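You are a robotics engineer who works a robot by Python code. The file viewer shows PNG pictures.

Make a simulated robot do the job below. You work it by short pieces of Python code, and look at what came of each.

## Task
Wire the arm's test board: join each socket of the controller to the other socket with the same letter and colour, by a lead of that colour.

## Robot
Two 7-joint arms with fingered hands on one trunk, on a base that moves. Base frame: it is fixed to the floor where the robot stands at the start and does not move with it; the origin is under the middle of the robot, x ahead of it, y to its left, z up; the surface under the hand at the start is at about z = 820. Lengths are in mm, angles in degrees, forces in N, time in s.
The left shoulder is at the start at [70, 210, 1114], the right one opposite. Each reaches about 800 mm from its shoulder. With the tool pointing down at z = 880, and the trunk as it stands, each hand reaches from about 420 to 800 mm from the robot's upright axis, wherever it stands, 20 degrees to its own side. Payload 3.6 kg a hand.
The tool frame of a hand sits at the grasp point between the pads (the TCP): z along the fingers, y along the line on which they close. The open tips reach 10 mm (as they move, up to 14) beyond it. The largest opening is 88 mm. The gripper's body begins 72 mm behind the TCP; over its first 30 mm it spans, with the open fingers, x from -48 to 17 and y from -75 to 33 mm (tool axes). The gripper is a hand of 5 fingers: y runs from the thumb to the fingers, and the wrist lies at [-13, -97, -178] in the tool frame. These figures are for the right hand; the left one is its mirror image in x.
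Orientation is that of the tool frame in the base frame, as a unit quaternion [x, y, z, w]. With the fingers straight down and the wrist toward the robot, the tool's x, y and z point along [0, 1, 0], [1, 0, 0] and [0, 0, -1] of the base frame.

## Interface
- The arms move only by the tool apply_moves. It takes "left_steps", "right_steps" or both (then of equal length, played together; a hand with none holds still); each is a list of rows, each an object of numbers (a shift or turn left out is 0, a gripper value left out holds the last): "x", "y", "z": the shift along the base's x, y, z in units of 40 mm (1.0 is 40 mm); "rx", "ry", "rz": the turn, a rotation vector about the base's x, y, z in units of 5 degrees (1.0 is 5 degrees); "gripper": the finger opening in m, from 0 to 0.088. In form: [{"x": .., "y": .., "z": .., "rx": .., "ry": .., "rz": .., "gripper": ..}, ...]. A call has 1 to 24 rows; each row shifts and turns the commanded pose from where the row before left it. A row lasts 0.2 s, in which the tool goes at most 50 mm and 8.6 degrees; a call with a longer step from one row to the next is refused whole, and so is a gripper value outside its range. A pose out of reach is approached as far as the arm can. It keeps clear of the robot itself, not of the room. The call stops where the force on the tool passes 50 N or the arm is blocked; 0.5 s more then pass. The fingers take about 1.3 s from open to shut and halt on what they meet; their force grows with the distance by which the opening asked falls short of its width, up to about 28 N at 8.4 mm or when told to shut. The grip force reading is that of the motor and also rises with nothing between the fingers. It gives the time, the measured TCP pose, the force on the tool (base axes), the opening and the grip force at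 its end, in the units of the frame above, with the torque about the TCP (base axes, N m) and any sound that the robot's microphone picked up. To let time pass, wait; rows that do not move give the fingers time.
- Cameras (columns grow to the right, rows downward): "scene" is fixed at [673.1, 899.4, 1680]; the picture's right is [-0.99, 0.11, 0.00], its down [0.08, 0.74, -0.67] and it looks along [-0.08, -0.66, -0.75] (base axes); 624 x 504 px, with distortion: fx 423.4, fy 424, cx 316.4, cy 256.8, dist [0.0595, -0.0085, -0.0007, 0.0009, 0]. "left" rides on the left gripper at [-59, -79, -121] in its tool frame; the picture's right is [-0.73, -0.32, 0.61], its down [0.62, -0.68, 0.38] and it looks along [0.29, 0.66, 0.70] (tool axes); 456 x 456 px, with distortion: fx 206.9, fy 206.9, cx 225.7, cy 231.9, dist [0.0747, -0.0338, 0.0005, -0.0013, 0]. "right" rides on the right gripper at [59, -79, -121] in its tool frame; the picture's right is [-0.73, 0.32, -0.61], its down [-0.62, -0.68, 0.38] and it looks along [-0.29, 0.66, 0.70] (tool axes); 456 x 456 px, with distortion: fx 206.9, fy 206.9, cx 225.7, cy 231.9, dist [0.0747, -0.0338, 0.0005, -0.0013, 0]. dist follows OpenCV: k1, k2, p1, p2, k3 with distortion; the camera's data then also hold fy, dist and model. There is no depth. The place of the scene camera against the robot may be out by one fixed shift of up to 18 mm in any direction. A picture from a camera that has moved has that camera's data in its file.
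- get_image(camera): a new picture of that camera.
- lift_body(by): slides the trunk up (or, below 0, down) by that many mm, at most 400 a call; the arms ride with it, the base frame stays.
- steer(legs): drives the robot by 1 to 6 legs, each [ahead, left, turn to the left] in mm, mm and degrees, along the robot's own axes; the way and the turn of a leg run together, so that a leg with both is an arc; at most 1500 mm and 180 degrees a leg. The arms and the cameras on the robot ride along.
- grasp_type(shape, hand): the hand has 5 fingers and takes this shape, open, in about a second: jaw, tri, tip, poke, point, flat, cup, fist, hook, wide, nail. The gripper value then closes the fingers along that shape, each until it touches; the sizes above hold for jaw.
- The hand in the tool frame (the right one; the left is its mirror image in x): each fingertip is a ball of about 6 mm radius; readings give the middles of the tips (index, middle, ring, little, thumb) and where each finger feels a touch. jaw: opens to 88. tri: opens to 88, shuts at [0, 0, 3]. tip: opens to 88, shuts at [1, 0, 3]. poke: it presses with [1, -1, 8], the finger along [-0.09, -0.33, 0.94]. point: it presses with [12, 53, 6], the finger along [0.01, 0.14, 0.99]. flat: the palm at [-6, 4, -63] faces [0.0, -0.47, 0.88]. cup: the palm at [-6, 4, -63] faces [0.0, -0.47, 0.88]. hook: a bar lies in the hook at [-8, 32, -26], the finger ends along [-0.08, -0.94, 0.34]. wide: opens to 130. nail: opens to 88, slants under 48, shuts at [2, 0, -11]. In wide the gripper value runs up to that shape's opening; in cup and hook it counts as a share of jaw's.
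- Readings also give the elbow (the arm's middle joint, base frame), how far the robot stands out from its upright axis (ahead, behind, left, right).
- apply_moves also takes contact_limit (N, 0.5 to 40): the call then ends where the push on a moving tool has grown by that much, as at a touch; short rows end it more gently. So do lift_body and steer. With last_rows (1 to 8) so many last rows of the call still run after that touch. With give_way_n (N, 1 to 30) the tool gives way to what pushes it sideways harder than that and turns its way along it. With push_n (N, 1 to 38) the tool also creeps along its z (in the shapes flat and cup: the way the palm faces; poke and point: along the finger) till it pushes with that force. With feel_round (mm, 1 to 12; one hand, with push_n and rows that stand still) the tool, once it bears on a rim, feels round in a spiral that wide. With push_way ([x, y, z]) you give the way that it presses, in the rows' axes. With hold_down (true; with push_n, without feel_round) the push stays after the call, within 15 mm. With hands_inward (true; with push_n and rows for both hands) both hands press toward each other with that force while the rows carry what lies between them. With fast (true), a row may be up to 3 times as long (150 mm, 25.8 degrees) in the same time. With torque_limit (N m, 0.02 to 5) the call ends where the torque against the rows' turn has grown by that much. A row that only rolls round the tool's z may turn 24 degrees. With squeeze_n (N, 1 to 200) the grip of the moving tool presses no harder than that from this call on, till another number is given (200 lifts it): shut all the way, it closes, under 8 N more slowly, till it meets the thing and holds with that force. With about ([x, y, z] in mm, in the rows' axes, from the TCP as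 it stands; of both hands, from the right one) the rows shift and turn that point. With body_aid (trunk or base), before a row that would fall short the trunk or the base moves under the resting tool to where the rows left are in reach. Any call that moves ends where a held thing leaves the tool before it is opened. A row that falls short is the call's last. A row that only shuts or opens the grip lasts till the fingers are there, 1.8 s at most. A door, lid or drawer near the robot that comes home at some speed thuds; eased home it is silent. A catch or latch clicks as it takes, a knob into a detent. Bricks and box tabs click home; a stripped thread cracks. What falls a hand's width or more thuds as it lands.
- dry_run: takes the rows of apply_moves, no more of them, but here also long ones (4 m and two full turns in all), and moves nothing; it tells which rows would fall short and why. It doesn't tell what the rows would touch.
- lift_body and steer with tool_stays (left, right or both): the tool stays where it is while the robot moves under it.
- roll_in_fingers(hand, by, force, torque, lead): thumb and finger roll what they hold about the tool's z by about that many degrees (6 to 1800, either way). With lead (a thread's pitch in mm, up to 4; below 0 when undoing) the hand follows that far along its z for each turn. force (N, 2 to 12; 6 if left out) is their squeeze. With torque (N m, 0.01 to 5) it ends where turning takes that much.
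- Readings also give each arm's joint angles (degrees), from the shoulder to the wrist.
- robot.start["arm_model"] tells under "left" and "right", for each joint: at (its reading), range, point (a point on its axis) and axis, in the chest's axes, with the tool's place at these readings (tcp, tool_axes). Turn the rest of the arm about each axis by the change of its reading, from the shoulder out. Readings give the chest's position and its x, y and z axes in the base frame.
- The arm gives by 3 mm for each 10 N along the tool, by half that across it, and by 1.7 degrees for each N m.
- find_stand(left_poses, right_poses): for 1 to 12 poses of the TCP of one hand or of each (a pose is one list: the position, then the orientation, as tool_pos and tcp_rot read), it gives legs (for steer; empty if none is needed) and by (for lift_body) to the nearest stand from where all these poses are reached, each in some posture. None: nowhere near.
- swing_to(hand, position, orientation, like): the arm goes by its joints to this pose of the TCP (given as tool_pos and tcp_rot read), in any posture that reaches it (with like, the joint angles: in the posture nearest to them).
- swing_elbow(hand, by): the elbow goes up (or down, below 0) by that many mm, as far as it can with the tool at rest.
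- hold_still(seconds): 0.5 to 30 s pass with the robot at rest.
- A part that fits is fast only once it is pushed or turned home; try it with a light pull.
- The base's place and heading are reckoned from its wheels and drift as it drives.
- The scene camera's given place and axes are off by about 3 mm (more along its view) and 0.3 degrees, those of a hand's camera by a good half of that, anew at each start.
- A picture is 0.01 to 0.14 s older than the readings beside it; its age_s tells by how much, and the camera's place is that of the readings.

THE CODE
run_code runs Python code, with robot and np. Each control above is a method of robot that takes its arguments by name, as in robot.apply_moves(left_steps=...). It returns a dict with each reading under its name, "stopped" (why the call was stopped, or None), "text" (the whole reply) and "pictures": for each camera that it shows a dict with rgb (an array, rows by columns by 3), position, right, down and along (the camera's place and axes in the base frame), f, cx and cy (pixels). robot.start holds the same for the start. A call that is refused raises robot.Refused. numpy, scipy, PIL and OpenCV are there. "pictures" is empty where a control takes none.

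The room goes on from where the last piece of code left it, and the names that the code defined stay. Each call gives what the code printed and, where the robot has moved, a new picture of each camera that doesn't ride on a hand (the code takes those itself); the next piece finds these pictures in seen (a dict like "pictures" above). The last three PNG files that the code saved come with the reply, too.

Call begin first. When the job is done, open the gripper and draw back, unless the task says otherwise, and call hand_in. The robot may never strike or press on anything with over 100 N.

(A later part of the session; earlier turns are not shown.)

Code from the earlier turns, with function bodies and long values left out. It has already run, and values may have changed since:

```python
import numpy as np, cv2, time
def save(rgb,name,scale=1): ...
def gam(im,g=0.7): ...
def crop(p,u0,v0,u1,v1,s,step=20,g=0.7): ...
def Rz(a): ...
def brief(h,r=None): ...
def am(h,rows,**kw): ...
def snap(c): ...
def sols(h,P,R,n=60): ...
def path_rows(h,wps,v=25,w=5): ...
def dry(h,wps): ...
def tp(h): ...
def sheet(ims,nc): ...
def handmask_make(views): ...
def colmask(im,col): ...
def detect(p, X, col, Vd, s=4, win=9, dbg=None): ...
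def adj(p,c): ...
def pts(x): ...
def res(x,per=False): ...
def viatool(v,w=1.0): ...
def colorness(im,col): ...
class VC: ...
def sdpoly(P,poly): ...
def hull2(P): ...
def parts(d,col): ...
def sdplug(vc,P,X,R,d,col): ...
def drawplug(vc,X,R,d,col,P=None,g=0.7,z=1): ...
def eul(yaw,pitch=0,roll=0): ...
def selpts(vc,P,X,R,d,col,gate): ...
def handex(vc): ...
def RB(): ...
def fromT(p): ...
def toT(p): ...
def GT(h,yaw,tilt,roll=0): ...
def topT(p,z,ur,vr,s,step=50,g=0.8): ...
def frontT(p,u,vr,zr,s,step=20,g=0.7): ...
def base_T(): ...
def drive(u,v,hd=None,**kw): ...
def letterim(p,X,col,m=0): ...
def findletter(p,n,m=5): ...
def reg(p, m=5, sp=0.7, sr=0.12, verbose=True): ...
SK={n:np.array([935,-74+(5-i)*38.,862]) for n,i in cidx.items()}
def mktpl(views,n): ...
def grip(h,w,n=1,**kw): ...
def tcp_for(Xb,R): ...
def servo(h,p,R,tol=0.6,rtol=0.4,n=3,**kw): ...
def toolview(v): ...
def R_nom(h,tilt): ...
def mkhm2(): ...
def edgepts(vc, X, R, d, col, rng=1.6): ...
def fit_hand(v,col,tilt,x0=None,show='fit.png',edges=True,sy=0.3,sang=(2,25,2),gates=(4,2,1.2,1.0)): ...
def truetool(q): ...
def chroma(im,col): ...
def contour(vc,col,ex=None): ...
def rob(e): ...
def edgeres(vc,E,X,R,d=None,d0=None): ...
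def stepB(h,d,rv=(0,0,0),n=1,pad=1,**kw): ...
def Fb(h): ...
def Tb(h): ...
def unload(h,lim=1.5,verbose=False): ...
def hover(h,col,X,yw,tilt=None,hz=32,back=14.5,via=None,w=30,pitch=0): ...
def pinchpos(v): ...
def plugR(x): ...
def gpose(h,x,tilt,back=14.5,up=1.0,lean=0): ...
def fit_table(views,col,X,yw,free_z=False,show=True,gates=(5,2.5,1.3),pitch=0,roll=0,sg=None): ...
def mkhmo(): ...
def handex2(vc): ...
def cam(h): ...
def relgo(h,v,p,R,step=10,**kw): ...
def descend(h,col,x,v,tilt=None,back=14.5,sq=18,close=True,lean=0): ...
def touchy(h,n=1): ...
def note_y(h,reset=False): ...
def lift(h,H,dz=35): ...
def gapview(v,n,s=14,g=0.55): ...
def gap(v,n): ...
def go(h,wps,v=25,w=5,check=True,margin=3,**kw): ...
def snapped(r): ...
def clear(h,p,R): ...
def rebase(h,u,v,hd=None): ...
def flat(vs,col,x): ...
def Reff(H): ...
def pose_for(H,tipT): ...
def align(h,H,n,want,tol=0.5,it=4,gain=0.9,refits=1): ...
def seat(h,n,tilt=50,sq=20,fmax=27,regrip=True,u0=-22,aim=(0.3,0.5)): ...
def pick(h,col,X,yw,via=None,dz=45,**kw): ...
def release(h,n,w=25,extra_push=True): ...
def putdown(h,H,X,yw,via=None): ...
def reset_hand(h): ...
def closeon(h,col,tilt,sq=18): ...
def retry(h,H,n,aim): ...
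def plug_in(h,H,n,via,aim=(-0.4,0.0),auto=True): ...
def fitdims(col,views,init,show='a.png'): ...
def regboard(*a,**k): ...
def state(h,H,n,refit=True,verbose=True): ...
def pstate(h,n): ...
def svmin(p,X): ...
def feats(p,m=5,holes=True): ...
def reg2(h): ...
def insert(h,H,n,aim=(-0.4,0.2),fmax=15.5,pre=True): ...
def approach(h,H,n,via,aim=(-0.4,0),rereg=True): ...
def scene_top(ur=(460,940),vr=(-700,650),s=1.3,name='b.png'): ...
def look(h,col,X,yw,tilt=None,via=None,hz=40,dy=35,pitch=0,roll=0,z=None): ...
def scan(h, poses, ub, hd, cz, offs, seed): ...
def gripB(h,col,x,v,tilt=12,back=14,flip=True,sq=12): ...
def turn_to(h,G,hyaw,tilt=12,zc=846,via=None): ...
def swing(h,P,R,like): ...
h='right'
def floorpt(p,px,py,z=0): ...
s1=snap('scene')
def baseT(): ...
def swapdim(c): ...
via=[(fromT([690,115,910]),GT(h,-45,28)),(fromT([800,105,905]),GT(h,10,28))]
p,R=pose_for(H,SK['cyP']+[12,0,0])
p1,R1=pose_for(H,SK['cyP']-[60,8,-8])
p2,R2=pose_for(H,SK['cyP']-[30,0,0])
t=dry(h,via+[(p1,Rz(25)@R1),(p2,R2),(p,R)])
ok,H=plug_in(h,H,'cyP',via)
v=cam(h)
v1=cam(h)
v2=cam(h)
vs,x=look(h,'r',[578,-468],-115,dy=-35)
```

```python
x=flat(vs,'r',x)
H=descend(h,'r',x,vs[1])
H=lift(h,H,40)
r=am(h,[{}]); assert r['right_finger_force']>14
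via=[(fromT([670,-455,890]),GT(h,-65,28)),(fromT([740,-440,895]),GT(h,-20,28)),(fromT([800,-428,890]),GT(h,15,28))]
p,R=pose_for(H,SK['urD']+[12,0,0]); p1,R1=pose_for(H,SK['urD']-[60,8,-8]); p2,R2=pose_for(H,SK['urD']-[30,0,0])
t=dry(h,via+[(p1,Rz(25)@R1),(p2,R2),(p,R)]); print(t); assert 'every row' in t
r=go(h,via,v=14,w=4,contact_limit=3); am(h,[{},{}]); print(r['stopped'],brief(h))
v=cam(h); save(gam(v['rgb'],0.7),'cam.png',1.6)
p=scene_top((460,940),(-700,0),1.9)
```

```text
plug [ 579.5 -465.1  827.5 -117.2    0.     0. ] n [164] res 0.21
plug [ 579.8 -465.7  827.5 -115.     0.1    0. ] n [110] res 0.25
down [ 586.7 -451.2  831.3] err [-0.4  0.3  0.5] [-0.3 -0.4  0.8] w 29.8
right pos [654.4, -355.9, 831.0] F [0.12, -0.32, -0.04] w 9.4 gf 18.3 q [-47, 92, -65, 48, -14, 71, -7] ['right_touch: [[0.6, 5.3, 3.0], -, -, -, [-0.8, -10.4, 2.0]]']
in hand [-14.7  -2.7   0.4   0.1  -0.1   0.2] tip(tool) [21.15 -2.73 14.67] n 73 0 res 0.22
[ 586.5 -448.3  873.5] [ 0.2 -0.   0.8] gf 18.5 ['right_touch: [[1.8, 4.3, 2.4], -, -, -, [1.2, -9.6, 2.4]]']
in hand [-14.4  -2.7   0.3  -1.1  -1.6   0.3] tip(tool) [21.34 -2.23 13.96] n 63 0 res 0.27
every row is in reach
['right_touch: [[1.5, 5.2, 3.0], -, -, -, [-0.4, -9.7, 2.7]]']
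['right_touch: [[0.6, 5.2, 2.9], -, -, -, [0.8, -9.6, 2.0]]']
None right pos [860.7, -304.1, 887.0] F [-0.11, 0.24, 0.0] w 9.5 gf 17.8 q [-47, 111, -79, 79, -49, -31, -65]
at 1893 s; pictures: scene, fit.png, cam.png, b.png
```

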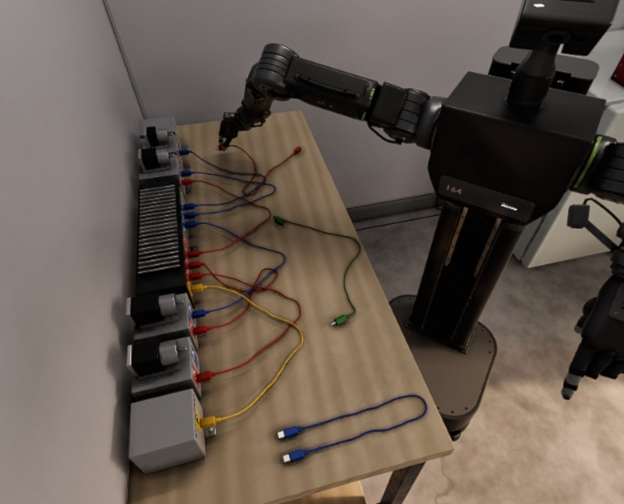

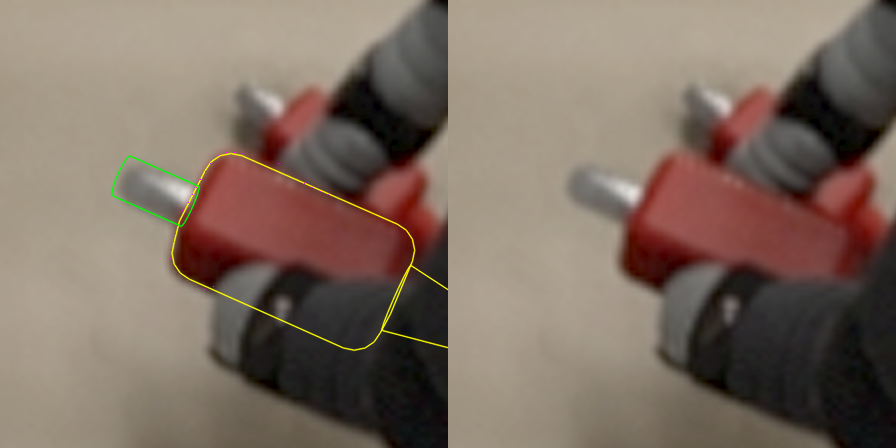

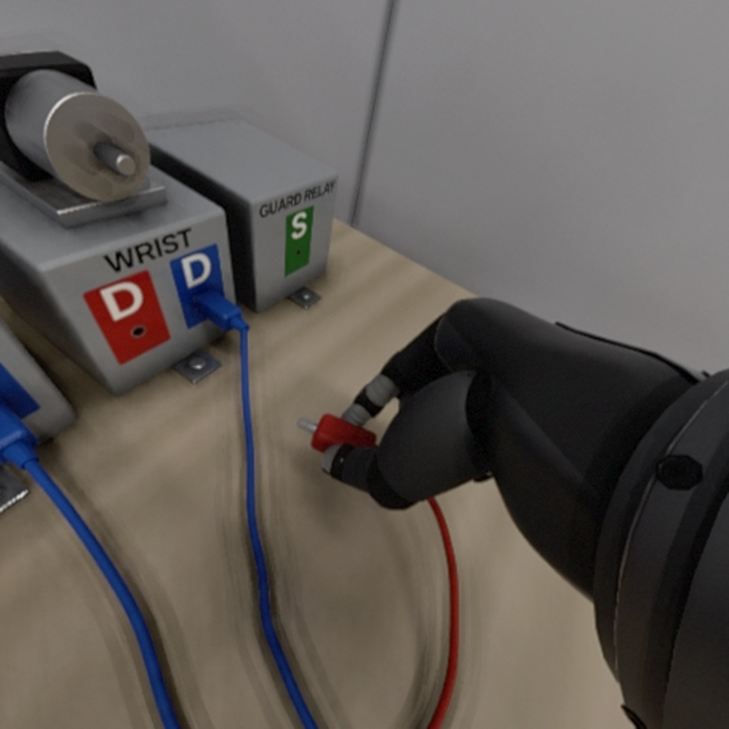

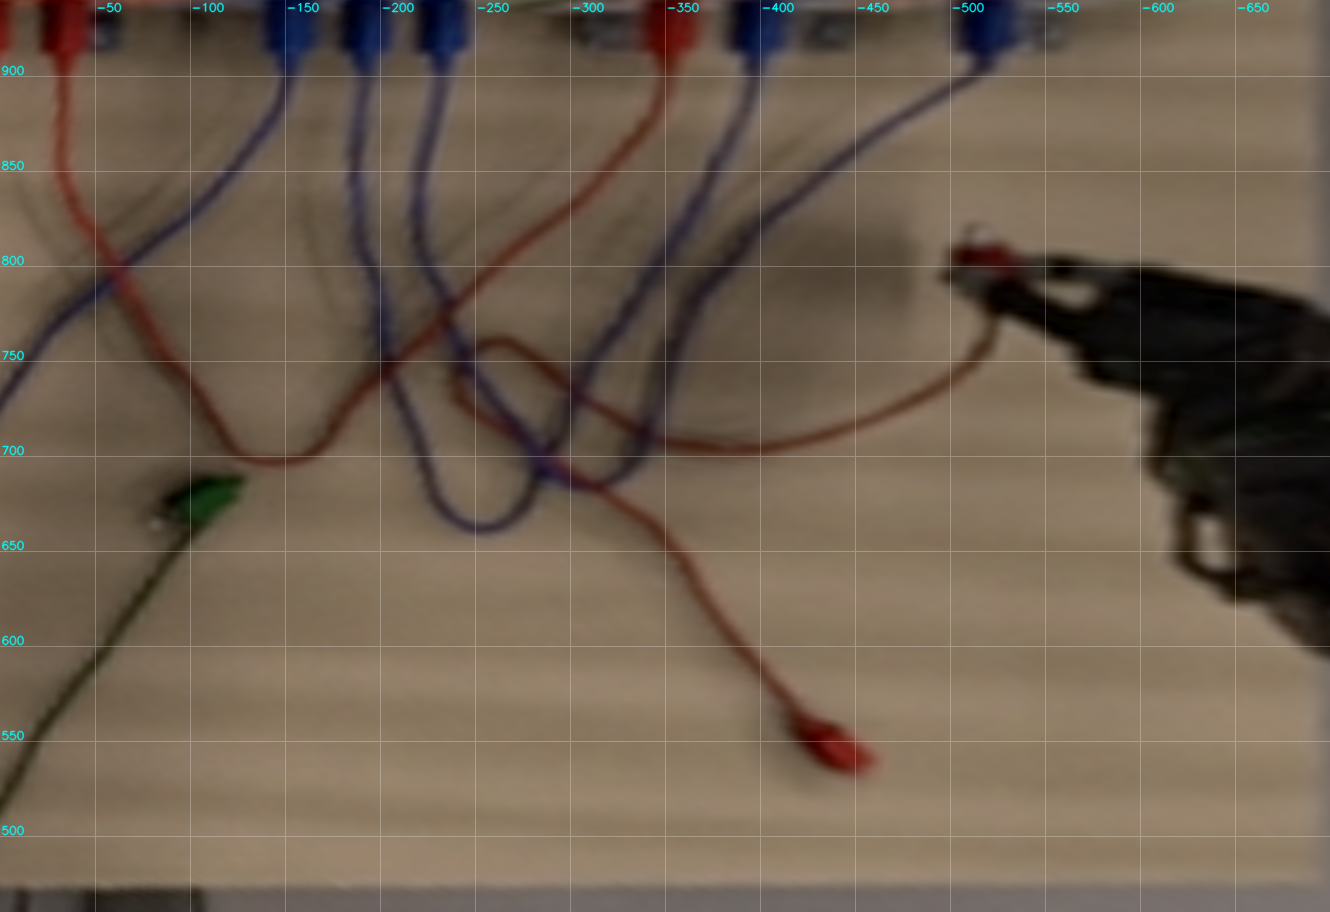

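```python
ok,H=plug_in(h,H,'urD',[])
print(ok,brief(h))
```

```text
['right_touch: [[1.1, 3.9, 2.4], -, -, -, [-0.4, -8.9, 1.8]]']
['right_touch: [[1.3, 5.6, 3.4], -, -, -, [0.2, -9.0, 1.9]]']
right pos [939.5, -283.5, 865.3] F [-0.02, -0.68, -0.08] w 9.5 gf 18.8 q [-56, 108, -54, 60, -50, 1, -58]
board shift [ 1.66 -0.61 -0.18] n [4, 4] rms 0.12 view corr [[-0.2, -0.2, 0.3], [0.1, 0.7, 0.5]]
in hand [-14.5  -2.8   0.6   1.5  -1.8   0.4] tip(tool) [21.15 -3.45 14.09] n 91 0 res 0.23
tip-socket [-32.24   0.44  -0.79] ypr [ 1.8 -0.9  0.5] F [-0.1 -0.7 -0.1]
tip-socket [-14.6   -0.48  -2.16] ypr [ 1.7 -0.9  0.3] F [-0.4  0.2 -0.5]
tip-socket [-13.24  -0.79  -0.52] ypr [ 1.7 -0.9  0.4] F [-0.2  0.2  0. ]
in hand [-14.3  -2.6   1.    1.6  -2.4   0.4] tip(tool) [20.98 -3.23 14.13] n 92 0 res 0.37
tip-socket [-5.38 -1.24 -1.08] ypr [ 1.8 -1.6  0.2] F [-0.5  0.5 -0.9]
tip-socket [-4.69 -0.91  0.75] ypr [ 1.8 -1.6  0.3] F [-0.  -0.7  0.7]
tip-socket [-4.89  0.44 -0.21] ypr [ 2.  -1.6  0.3] F [-0.7  0.5  0.3]
tip-socket [-4.55 -0.24  0.78] ypr [ 1.8 -1.6  0.3] F [-0.1  0.  -0.2]
  tip [-2.7  0.6  0.6] F [ 0.4 -0.3 -0.2] x (1.4, -0.1)  
  tip [-1.5 -0.5 -0.2] F [ 0.2 -0.2 -0. ] x (1.4, -0.3)  
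  tip [ 0.1 -0.5 -0.4] F [ 0.2  0.  -0.3] x (2.0, 2.7)  
  tip [ 0.5 -0.8  0.6] F [-1.7  0.5 -0.7] x (2.5, 1.3)  
  tip [ 1.3 -0.5 -1.3] F [-2.9 -0.5 -0.6] x (0.6, 1.4)  
  tip [ 2.6 -0.5  1.2] F [-3.6 -0.5 -0.2] x (0.8, 0.6)  
  tip [ 4.  -0.3 -0.9] F [-5.  -0.9 -0.4] x (1.0, -0.3)  
  tip [ 5.1 -0.6  0. ] F [-6.5 -1.3 -0.1] x (1.9, -0.2)  
  tip [ 5.2 -0.5  1. ] F [-8.6 -1.8 -0.3] x (0.8, 0.2)  
  tip [ 7.  -0.1  1.2] F [-11.3  -1.8  -0. ] x (0.7, -0.4)  
  tip [ 8.6 -1.7  2.6] F [-15.4  -0.9   0.3] x (0.8, -1.7)  
  tip [12.2  0.9  0.6] F [-14.   -0.1   0.6] x (1.0, 0.2) SNAP 

final push [-14.   -0.1   0.6]
released; gap -0.9 []
True right pos [963.8, -277.8, 890.0] F [0.14, -0.37, -0.28] w 30.9 gf 0.0 q [-42, 106, -58, 55, -53, 10, -64]
at 1933 s; pictures: scene, fit.png, ins.png, rel.png
```

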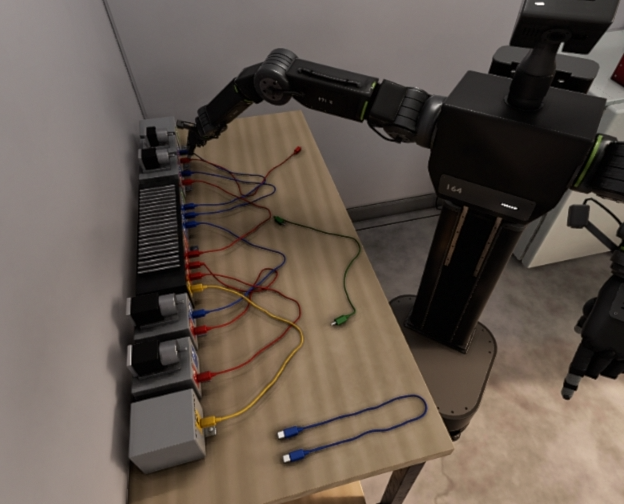

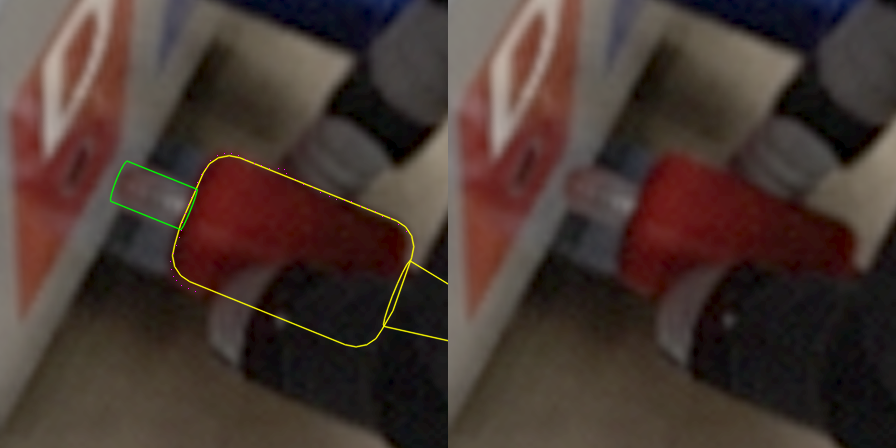

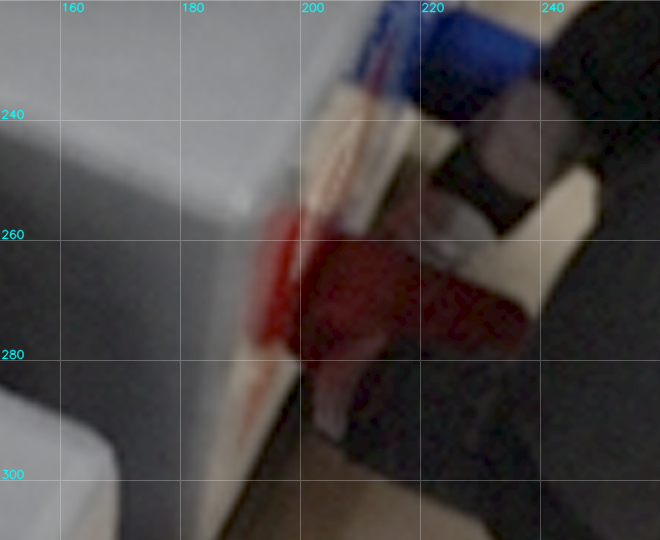

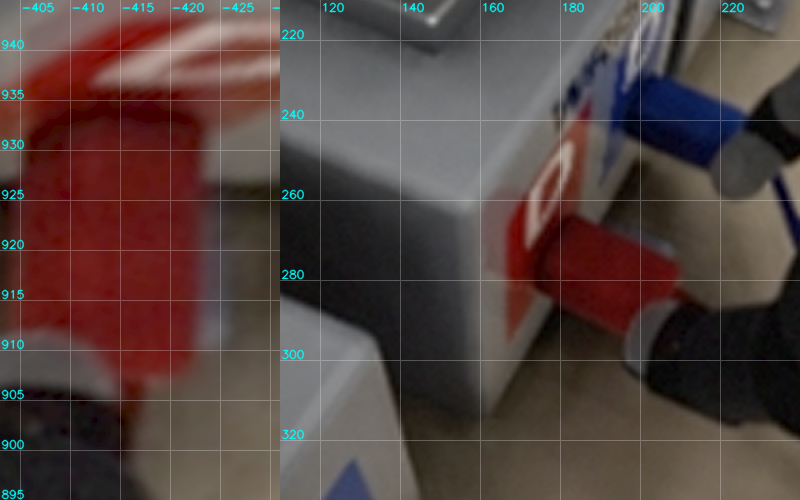

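```python
go(h,[(fromT([840,-417,925]),GT(h,0,28)),(fromT([700,-400,930]),GT(h,-30,28))]); am(h,[{}]); v=cam(h)
vs,x=look(h,'r',[537,-446],-128,dy=-35,via=[(fromT([600,-420,900]),GT(h,-70,28))])
print(x,brief(h))
p=scene_top((460,940),(-700,0),1.9)
```

```text
plug [ 538.  -445.2  827.3 -135.6    0.     0. ] n [155] res 0.23
plug [ 536.2 -444.6  823.4 -135.6   -0.1    0.4] n [166, 162] res 0.29
[ 536.21 -444.58  823.37 -135.58   -0.06    0.4 ] right pos [627.9, -317.1, 870.7] F [-0.85, -0.34, 0.53] w 30.4 gf 0.0 q [-47, 103, -76, 63, 2, 72, -6]
at 1946 s; pictures: scene, cam.png, tab.png, b.png
```

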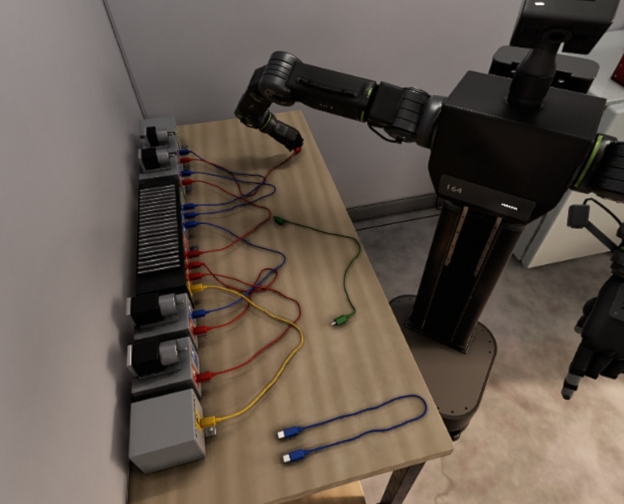

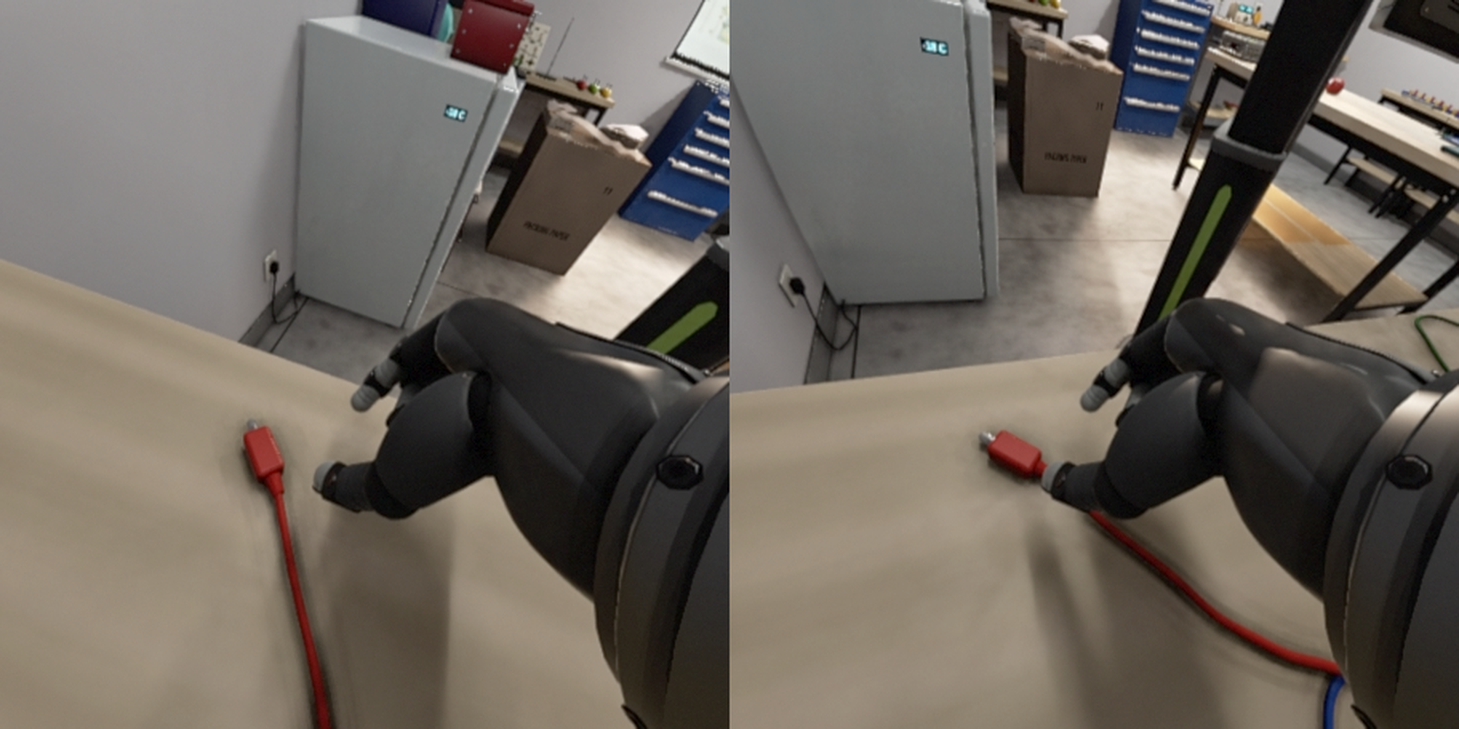

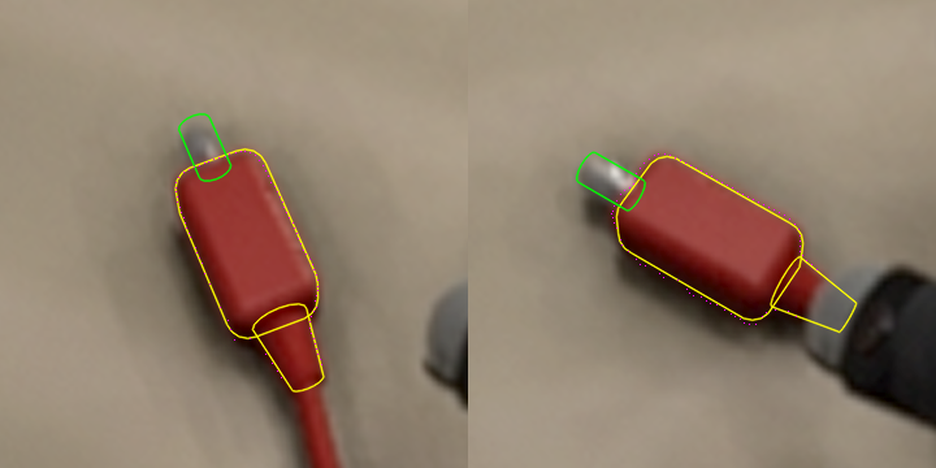

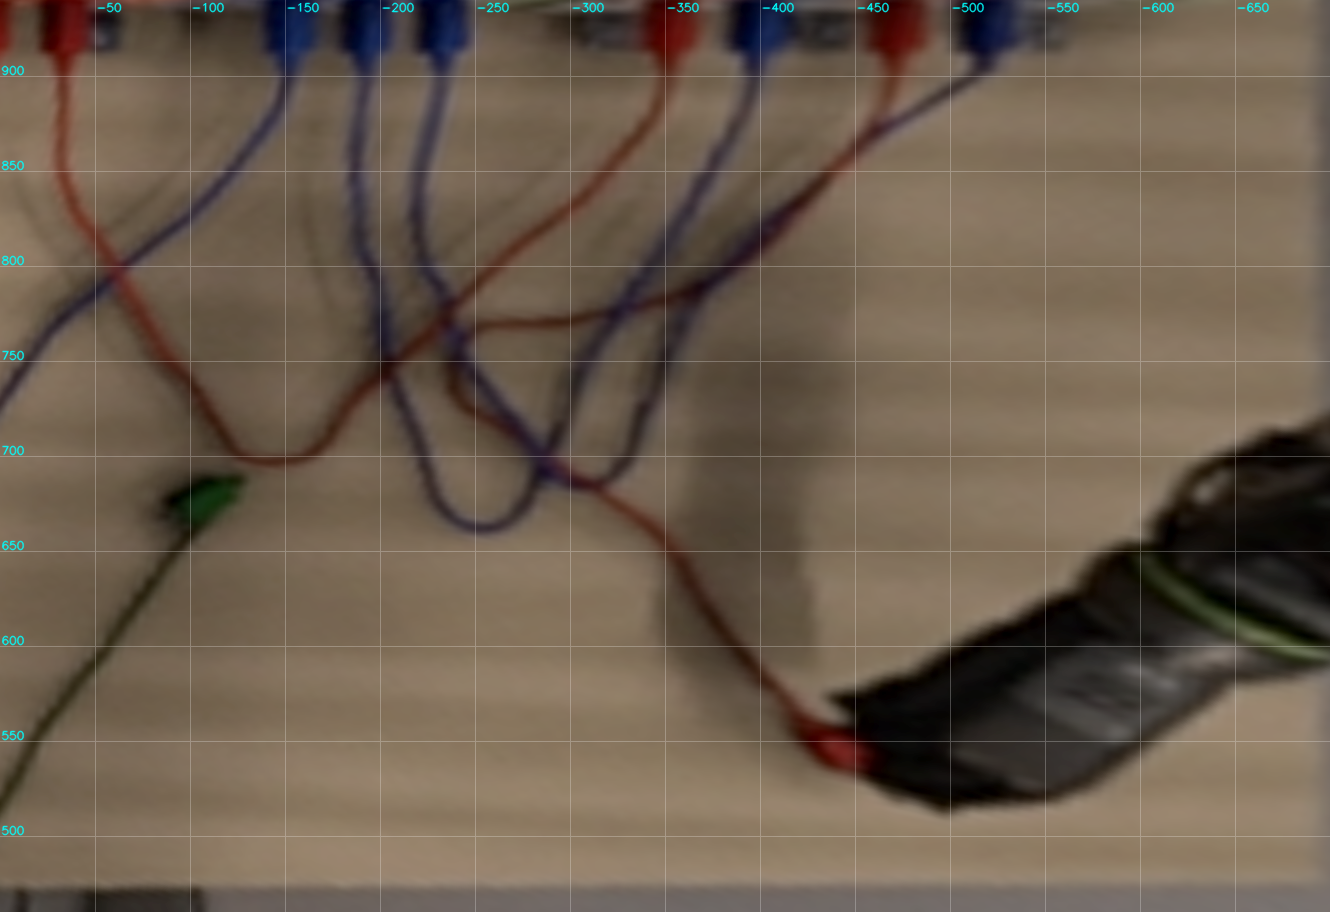

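```python
x=fit_table(vs[-1:],'r',[538,-445.2,827.5],-135.6,gates=(4,1.5,1.2),show=False)
H=descend(h,'r',x,vs[1])
H=lift(h,H,40)
r=am(h,[{}]); assert r['right_finger_force']>14
wp=[(fromT([570,-430,950]),GT(h,-100,28)),(fromT([610,-430,1060]),GT(h,-70,28))]
print(dry(h,wp))
r=go(h,wp,v=12,w=4,contact_limit=2); am(h,[{},{}]); print(r['stopped'],brief(h))
s1=snap('scene'); save(crop(s1,170,60,330,230,5),'a.png')
```

```text
plug [ 538.1 -445.2  827.5 -135.7    0.     0. ] n [159] res 0.24
plug [ 538.2 -444.2  827.5 -134.     0.1    0. ] n [111] res 0.23
down [ 550.1 -433.   831.7] err [-2.1  0.4 -1. ] [-0.4  1.1  0.5] w 30.4
right pos [615.4, -343.7, 831.3] F [0.12, -0.02, 0.08] w 12.8 gf 8.0 q [-32, 88, -86, 44, 0, 81, -1] ['right_touch: [[0.4, 8.6, 2.4], -, -, -, [-0.7, -5.5, 1.6]]']
in hand [-13.7   1.8   0.7   1.4  -0.2   0.2] tip(tool) [20.23  1.23 14.49] n 58 0 res 0.31
WEAK GRIP
[ 549.3 -435.2  870.6] [-0.7 -0.3 -0.1] gf 8.2 ['right_touch: [[0.7, 9.7, 3.4], -, -, -, [1.1, -5.7, 2.0]]']
in hand [-14.1   1.6   0.9  -0.7  -1.9   0.3] tip(tool) [20.83  1.9  14.18] n 54 0 res 0.23
Traceback (most recent call last):
  File "code152", line 4, in <module>
    r=am(h,[{}]); assert r['right_finger_force']>14
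                         ^^^^^^^^^^^^^^^^^^^^^^^^^^
AssertionError
at 1964 s; pictures: scene, pre.png, fit.png
```

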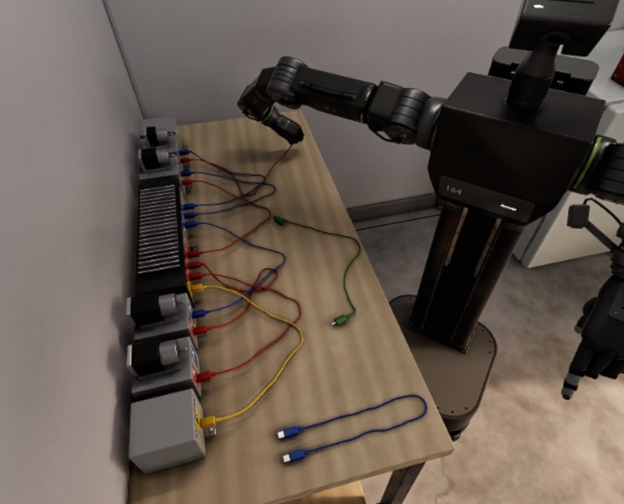

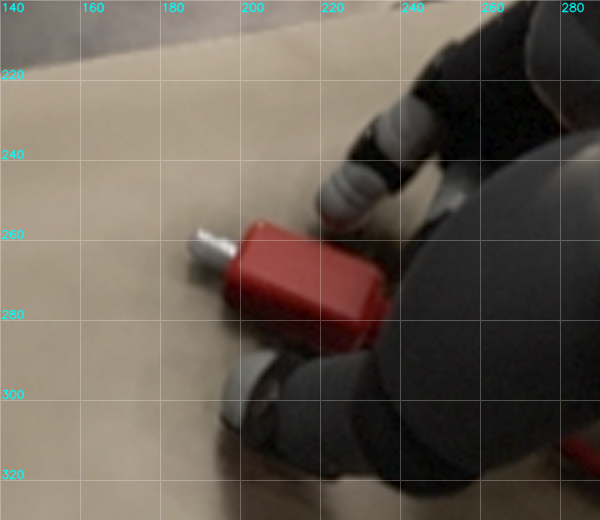

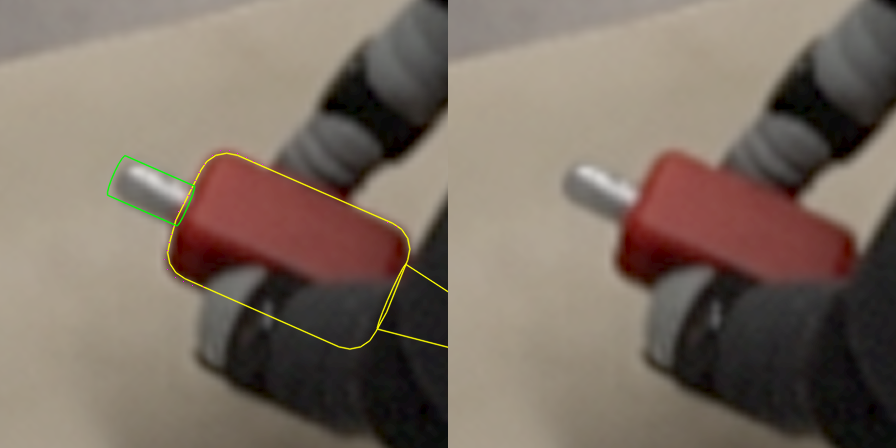

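```python
putdown(h,H,[560,-460],-115)
reset_hand(h)
vs,x=look(h,'r',[560,-460],-120,dy=-35)
print(x)
x=fit_table(vs[-1:],'r',[x[0],x[1],827.5],x[3],gates=(5,2,1.2),show=False)
H=descend(h,'r',x,vs[1])
H=lift(h,H,40)
print(brief(h))
```

```text
['right_touch: [[1.1, 9.4, 2.8], -, -, -, [1.6, -6.2, 1.8]]']
put [ 566.5 -445.7  834.2] [ 0.   0.  -0.5] False
plug [ 556.1 -459.9  827.3 -130.3    0.     0. ] n [167] res 0.17
plug [ 554.  -459.7  823.7 -130.    -1.7   -0.5] n [176, 165] res 0.22
[ 554.01 -459.72  823.72 -130.03   -1.65   -0.55]
plug [ 556.2 -459.8  827.5 -130.6    0.     0. ] n [165] res 0.19
Traceback (most recent call last):
  File "code153", line 6, in <module>
    H=descend(h,'r',x,vs[1])
  File "code55", line 23, in go
    return _go0(h,wps,v,w,check,**kw)
  File "code13", line 21, in go
    if 'every row is in reach' not in t: raise RuntimeError(t)
                                         ^^^^^^^^^^^^^^^^^^^^^
RuntimeError: right hand would fall short: row 3 (row 3: joint 6 at its end (1 is at the shoulder); short by 5.0 mm and 1.0 degrees; no clear posture reaches the last pose from here; it does with the base -71.0 mm ahead and -71.0 to the left; it does with the tool turned by [-7.0, -11.0, 7.0] degrees about the base axes; with body_aid the robot looks for a place from which the rows are in reach)
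at 1984 s; pictures: scene, cam.png, tab.png
```

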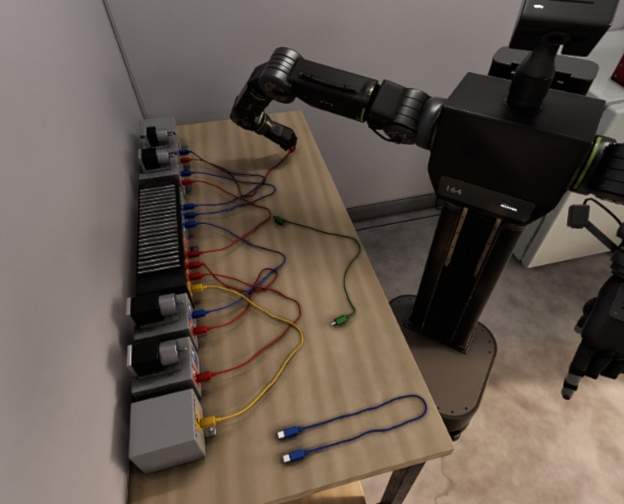

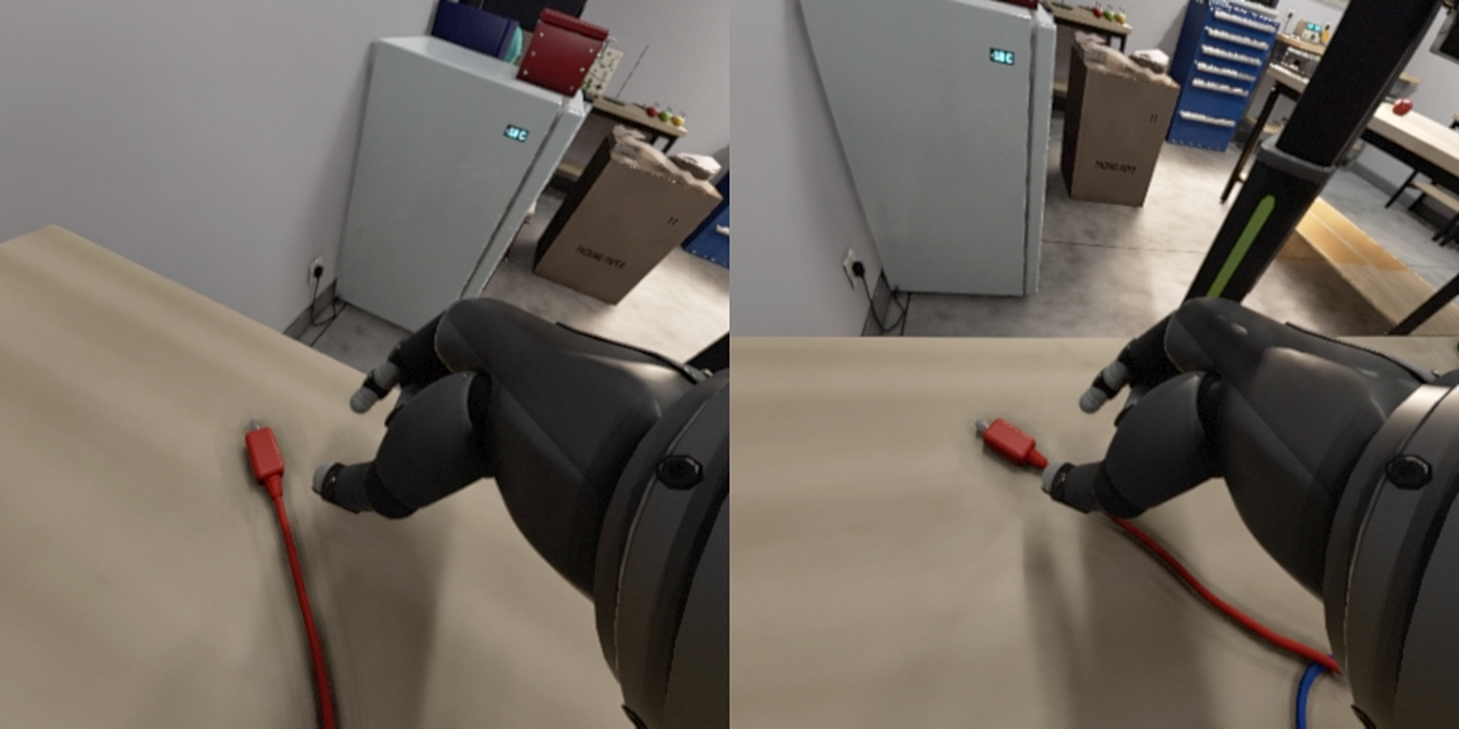

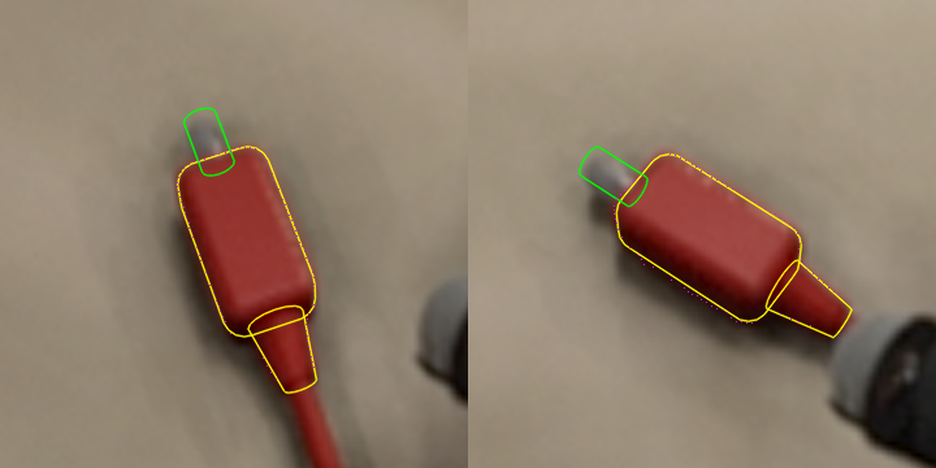

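```python
stepB(h,[0,0,15],n=2)
r=drive(185,20,45,tool_stays='right'); print(tp(h),brief(h))
vs,x=look(h,'r',[556,-460],-130,dy=-35)
print(x)
x=fit_table(vs[-1:],'r',[x[0],x[1],827.5],x[3],gates=(5,2,1.2),show=False)
H=descend(h,'r',x,vs[1])
H=lift(h,H,40)
print(brief(h))
```

```text
base [187.9  21.2  45.4] None []
[ 586.7 -418.9  885.4] right pos [651.0, -323.4, 885.4] F [-0.5, -0.8, 0.1] w 28.9 gf 0.1 q [-36, 118, -73, 87, -10, 61, 5]
plug [ 555.6 -459.4  827.3 -130.2    0.     0. ] n [180] res 0.23
plug [ 556.5 -459.3  828.4 -132.2    5.3   -2.5] n [162, 187] res 0.24
[ 556.54 -459.33  828.38 -132.2     5.31   -2.52]
plug [ 555.7 -459.4  827.5 -130.2    0.     0. ] n [178] res 0.23
plug [ 556.8 -460.4  827.5 -128.9    0.1    0. ] n [105] res 0.21
down [ 566.9 -448.   831.7] err [-0.4  0.   0.1] [0.4 1.4 0.3] w 28.9
right pos [635.8, -354.9, 831.6] F [-0.01, 0.08, 0.08] w 8.8 gf 18.1 q [-36, 104, -73, 73, -8, 66, 7] ['right_touch: [[1.1, 7.1, 3.3], -, -, -, [-0.2, -7.9, 2.7]]']
in hand [-15.2  -0.6   1.4   1.1   0.1   0.3] tip(tool) [21.12 -1.12 15.89] n 69 0 res 0.23
[ 567.4 -447.1  872.2] [-0.6 -0.  -0.2] gf 17.7 ['right_touch: [[1.0, 7.6, 2.6], -, -, -, [1.2, -7.8, 1.9]]']
in hand [-16.   -0.6   1.5  -2.   -1.7   0.3] tip(tool) [22.19  0.26 15.68] n 74 0 res 0.21
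right pos [636.0, -354.1, 872.2] F [-0.6, -0.1, -0.2] w 8.0 gf 17.7 q [-34, 110, -79, 78, -4, 67, 3]
at 2007 s; pictures: scene, tab.png, pre.png, fit.png
```

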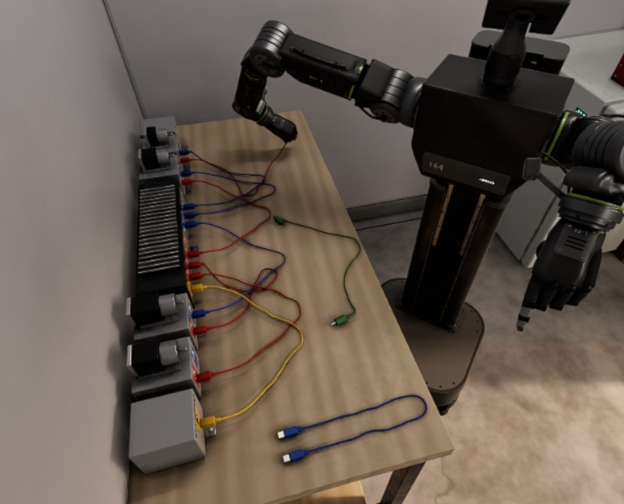

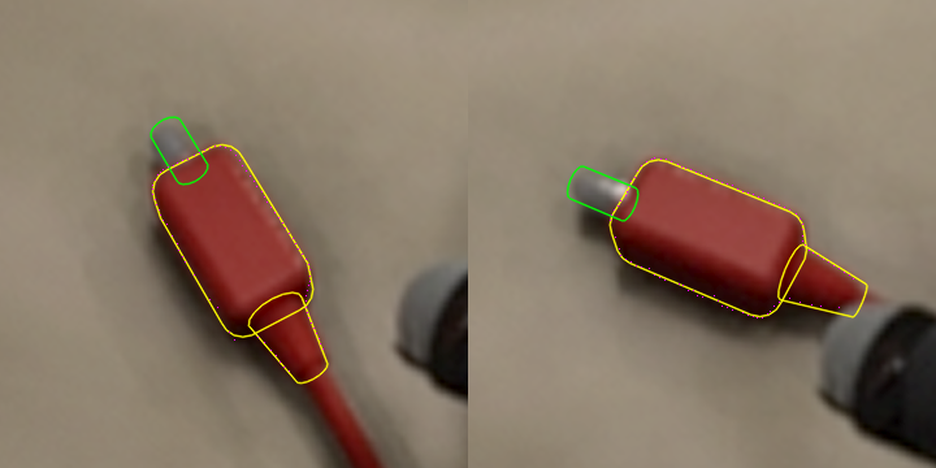

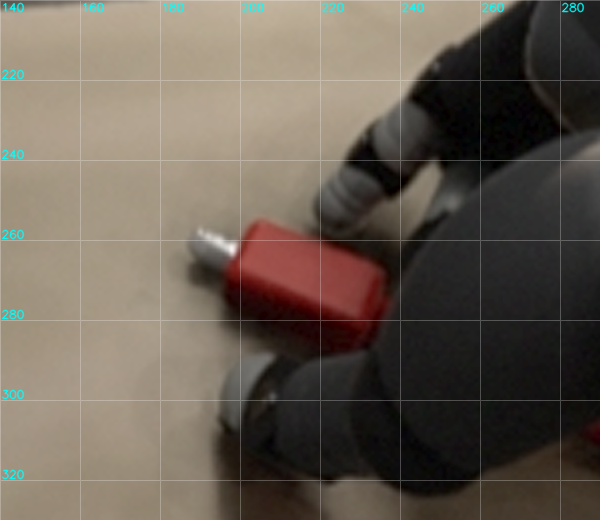

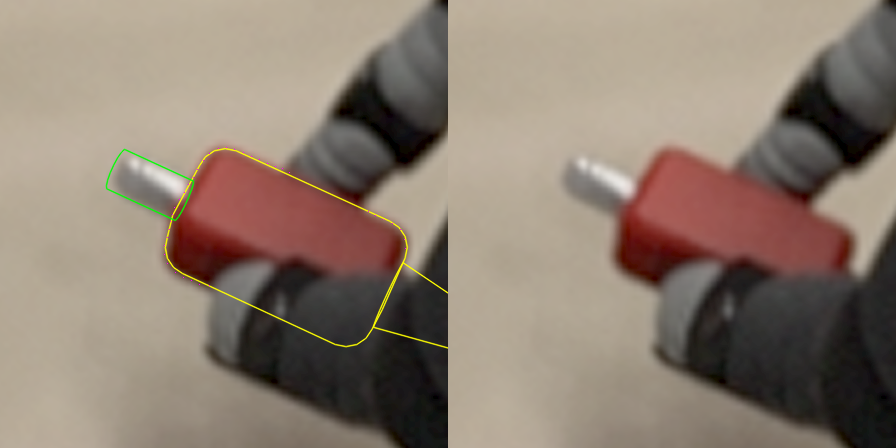

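```python
wp=[(fromT([590,-480,950]),GT(h,-100,28)),(fromT([660,-510,1050]),GT(h,-60,28))]
print(dry(h,wp))
r=go(h,wp,v=12,w=4,contact_limit=2); am(h,[{},{}]); print(r['stopped'],brief(h))
s1=snap('scene'); save(crop(s1,170,50,330,230,5),'a.png')
```

```text
every row is in reach
['right_touch: [[1.1, 7.0, 3.1], -, -, -, [0.2, -7.8, 2.8]]']
None right pos [735.6, -403.1, 1048.3] F [0.03, 0.05, 0.05] w 8.2 gf 18.0 q [-26, 140, -92, 99, -31, 33, -38]
at 2019 s; pictures: scene, a.png
```

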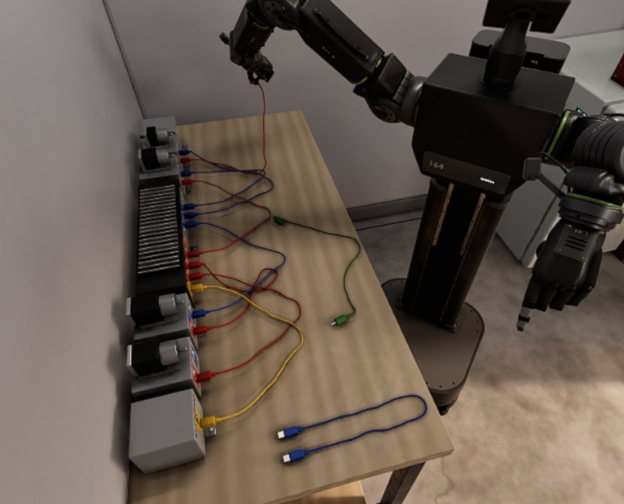

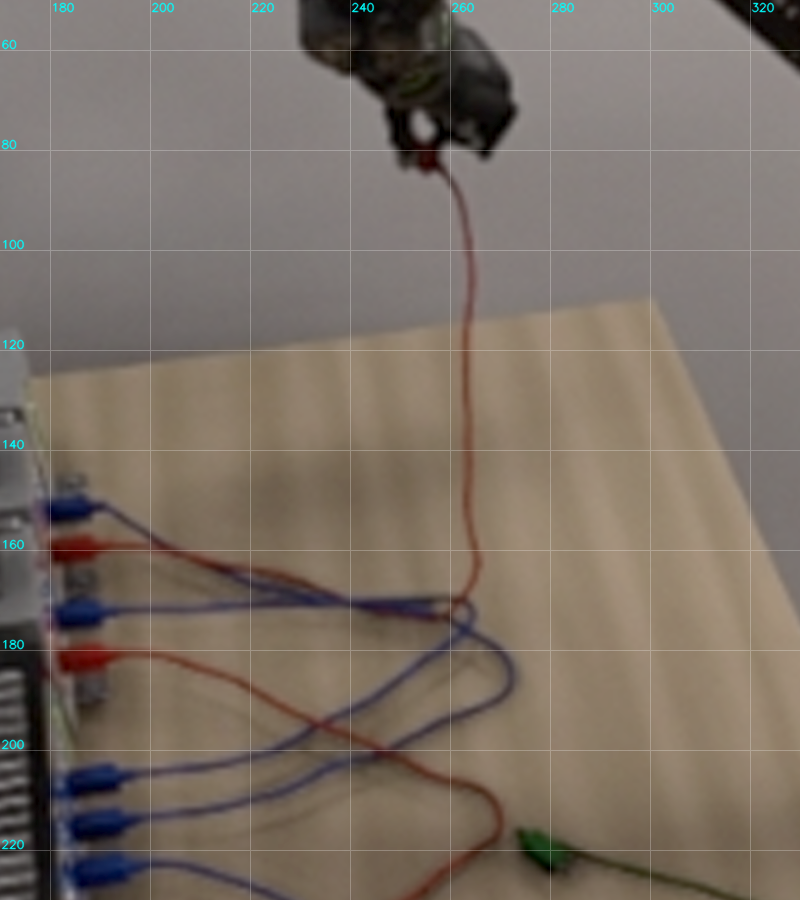

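```python
r=go(h,[(fromT([770,-450,1040]),GT(h,0,28))],v=14,w=4,contact_limit=2); print(r['stopped'],brief(h))
r=drive(185,240,45,contact_limit=2.5); print(tp(h),Fb(h))
r=go(h,[(fromT([790,-230,950]),GT(h,10,28))],v=14,w=4,contact_limit=2); print(r['stopped'],brief(h))
r=drive(170,390,45,contact_limit=2.5); print(tp(h),Fb(h))
r=go(h,[(fromT([815,-70,915]),GT(h,20,28))],v=14,w=4,contact_limit=2); print(r['stopped'],brief(h))
am(h,[{}]); v=cam(h); regboard([v],m=20); save(gam(v['rgb'],0.7),'cam.png',1.6)
s1=snap('scene'); save(crop(s1,170,120,330,280,5),'a.png')
p,R=pose_for(H,SK['crD']+[12,0,0]); p1,R1=pose_for(H,SK['crD']-[60,8,-8]); p2,R2=pose_for(H,SK['crD']-[30,0,0])
print(dry(h,[(p1,Rz(25)@R1),(p2,R2),(p,R)]))
```

```text
['right_touch: [[1.1, 7.3, 2.8], -, -, -, [1.1, -8.2, 2.3]]']
None right pos [836.1, -329.0, 1041.8] F [1.1, -0.1, -0.4] w 8.2 gf 18.3 q [-27, 144, -91, 108, -54, -13, -57]
base [182.2 235.3  45.1] None ['right_touch: [[1.2, 7.0, 3.1], -, -, -, [-0.2, -7.8, 3.2]]']
[ 770.2 -235.5 1040.4] [0.7 0.6 0.2]
['right_touch: [[0.7, 7.0, 3.4], -, -, -, [2.1, -9.1, 3.1]]']
None right pos [822.0, -108.3, 949.5] F [0.0, -0.3, -1.0] w 7.7 gf 18.2 q [-44, 132, -81, 103, -40, -30, -68]
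base [172.2 395.4  45.1] None ['right_touch: [[0.8, 6.2, 2.5], -, -, -, [0.8, -8.2, 3.2]]']
[773.7 -75.6 951.4] [-0.3  0.5  0.3]
['right_touch: [[1.4, 6.0, 2.9], -, -, -, [1.6, -7.8, 3.3]]']
None right pos [826.7, 53.2, 914.5] F [0.6, -1.0, 0.8] w 7.7 gf 18.4 q [-47, 124, -74, 92, -43, -31, -72]
board shift [-2.79  2.53  0.1 ] n [8] rms 0.09 view corr [[0.0, -0.0, -0.0]]
right hand would fall short: row 10 (row 10: joint 1, 7 at its end (1 is at the shoulder); short by 13.0 mm and 1.0 degrees; another posture of the arm reaches the last pose; with body_aid the robot looks for a place from which the rows are in reach)
at 2046 s; pictures: scene, cam.png, a.png
```

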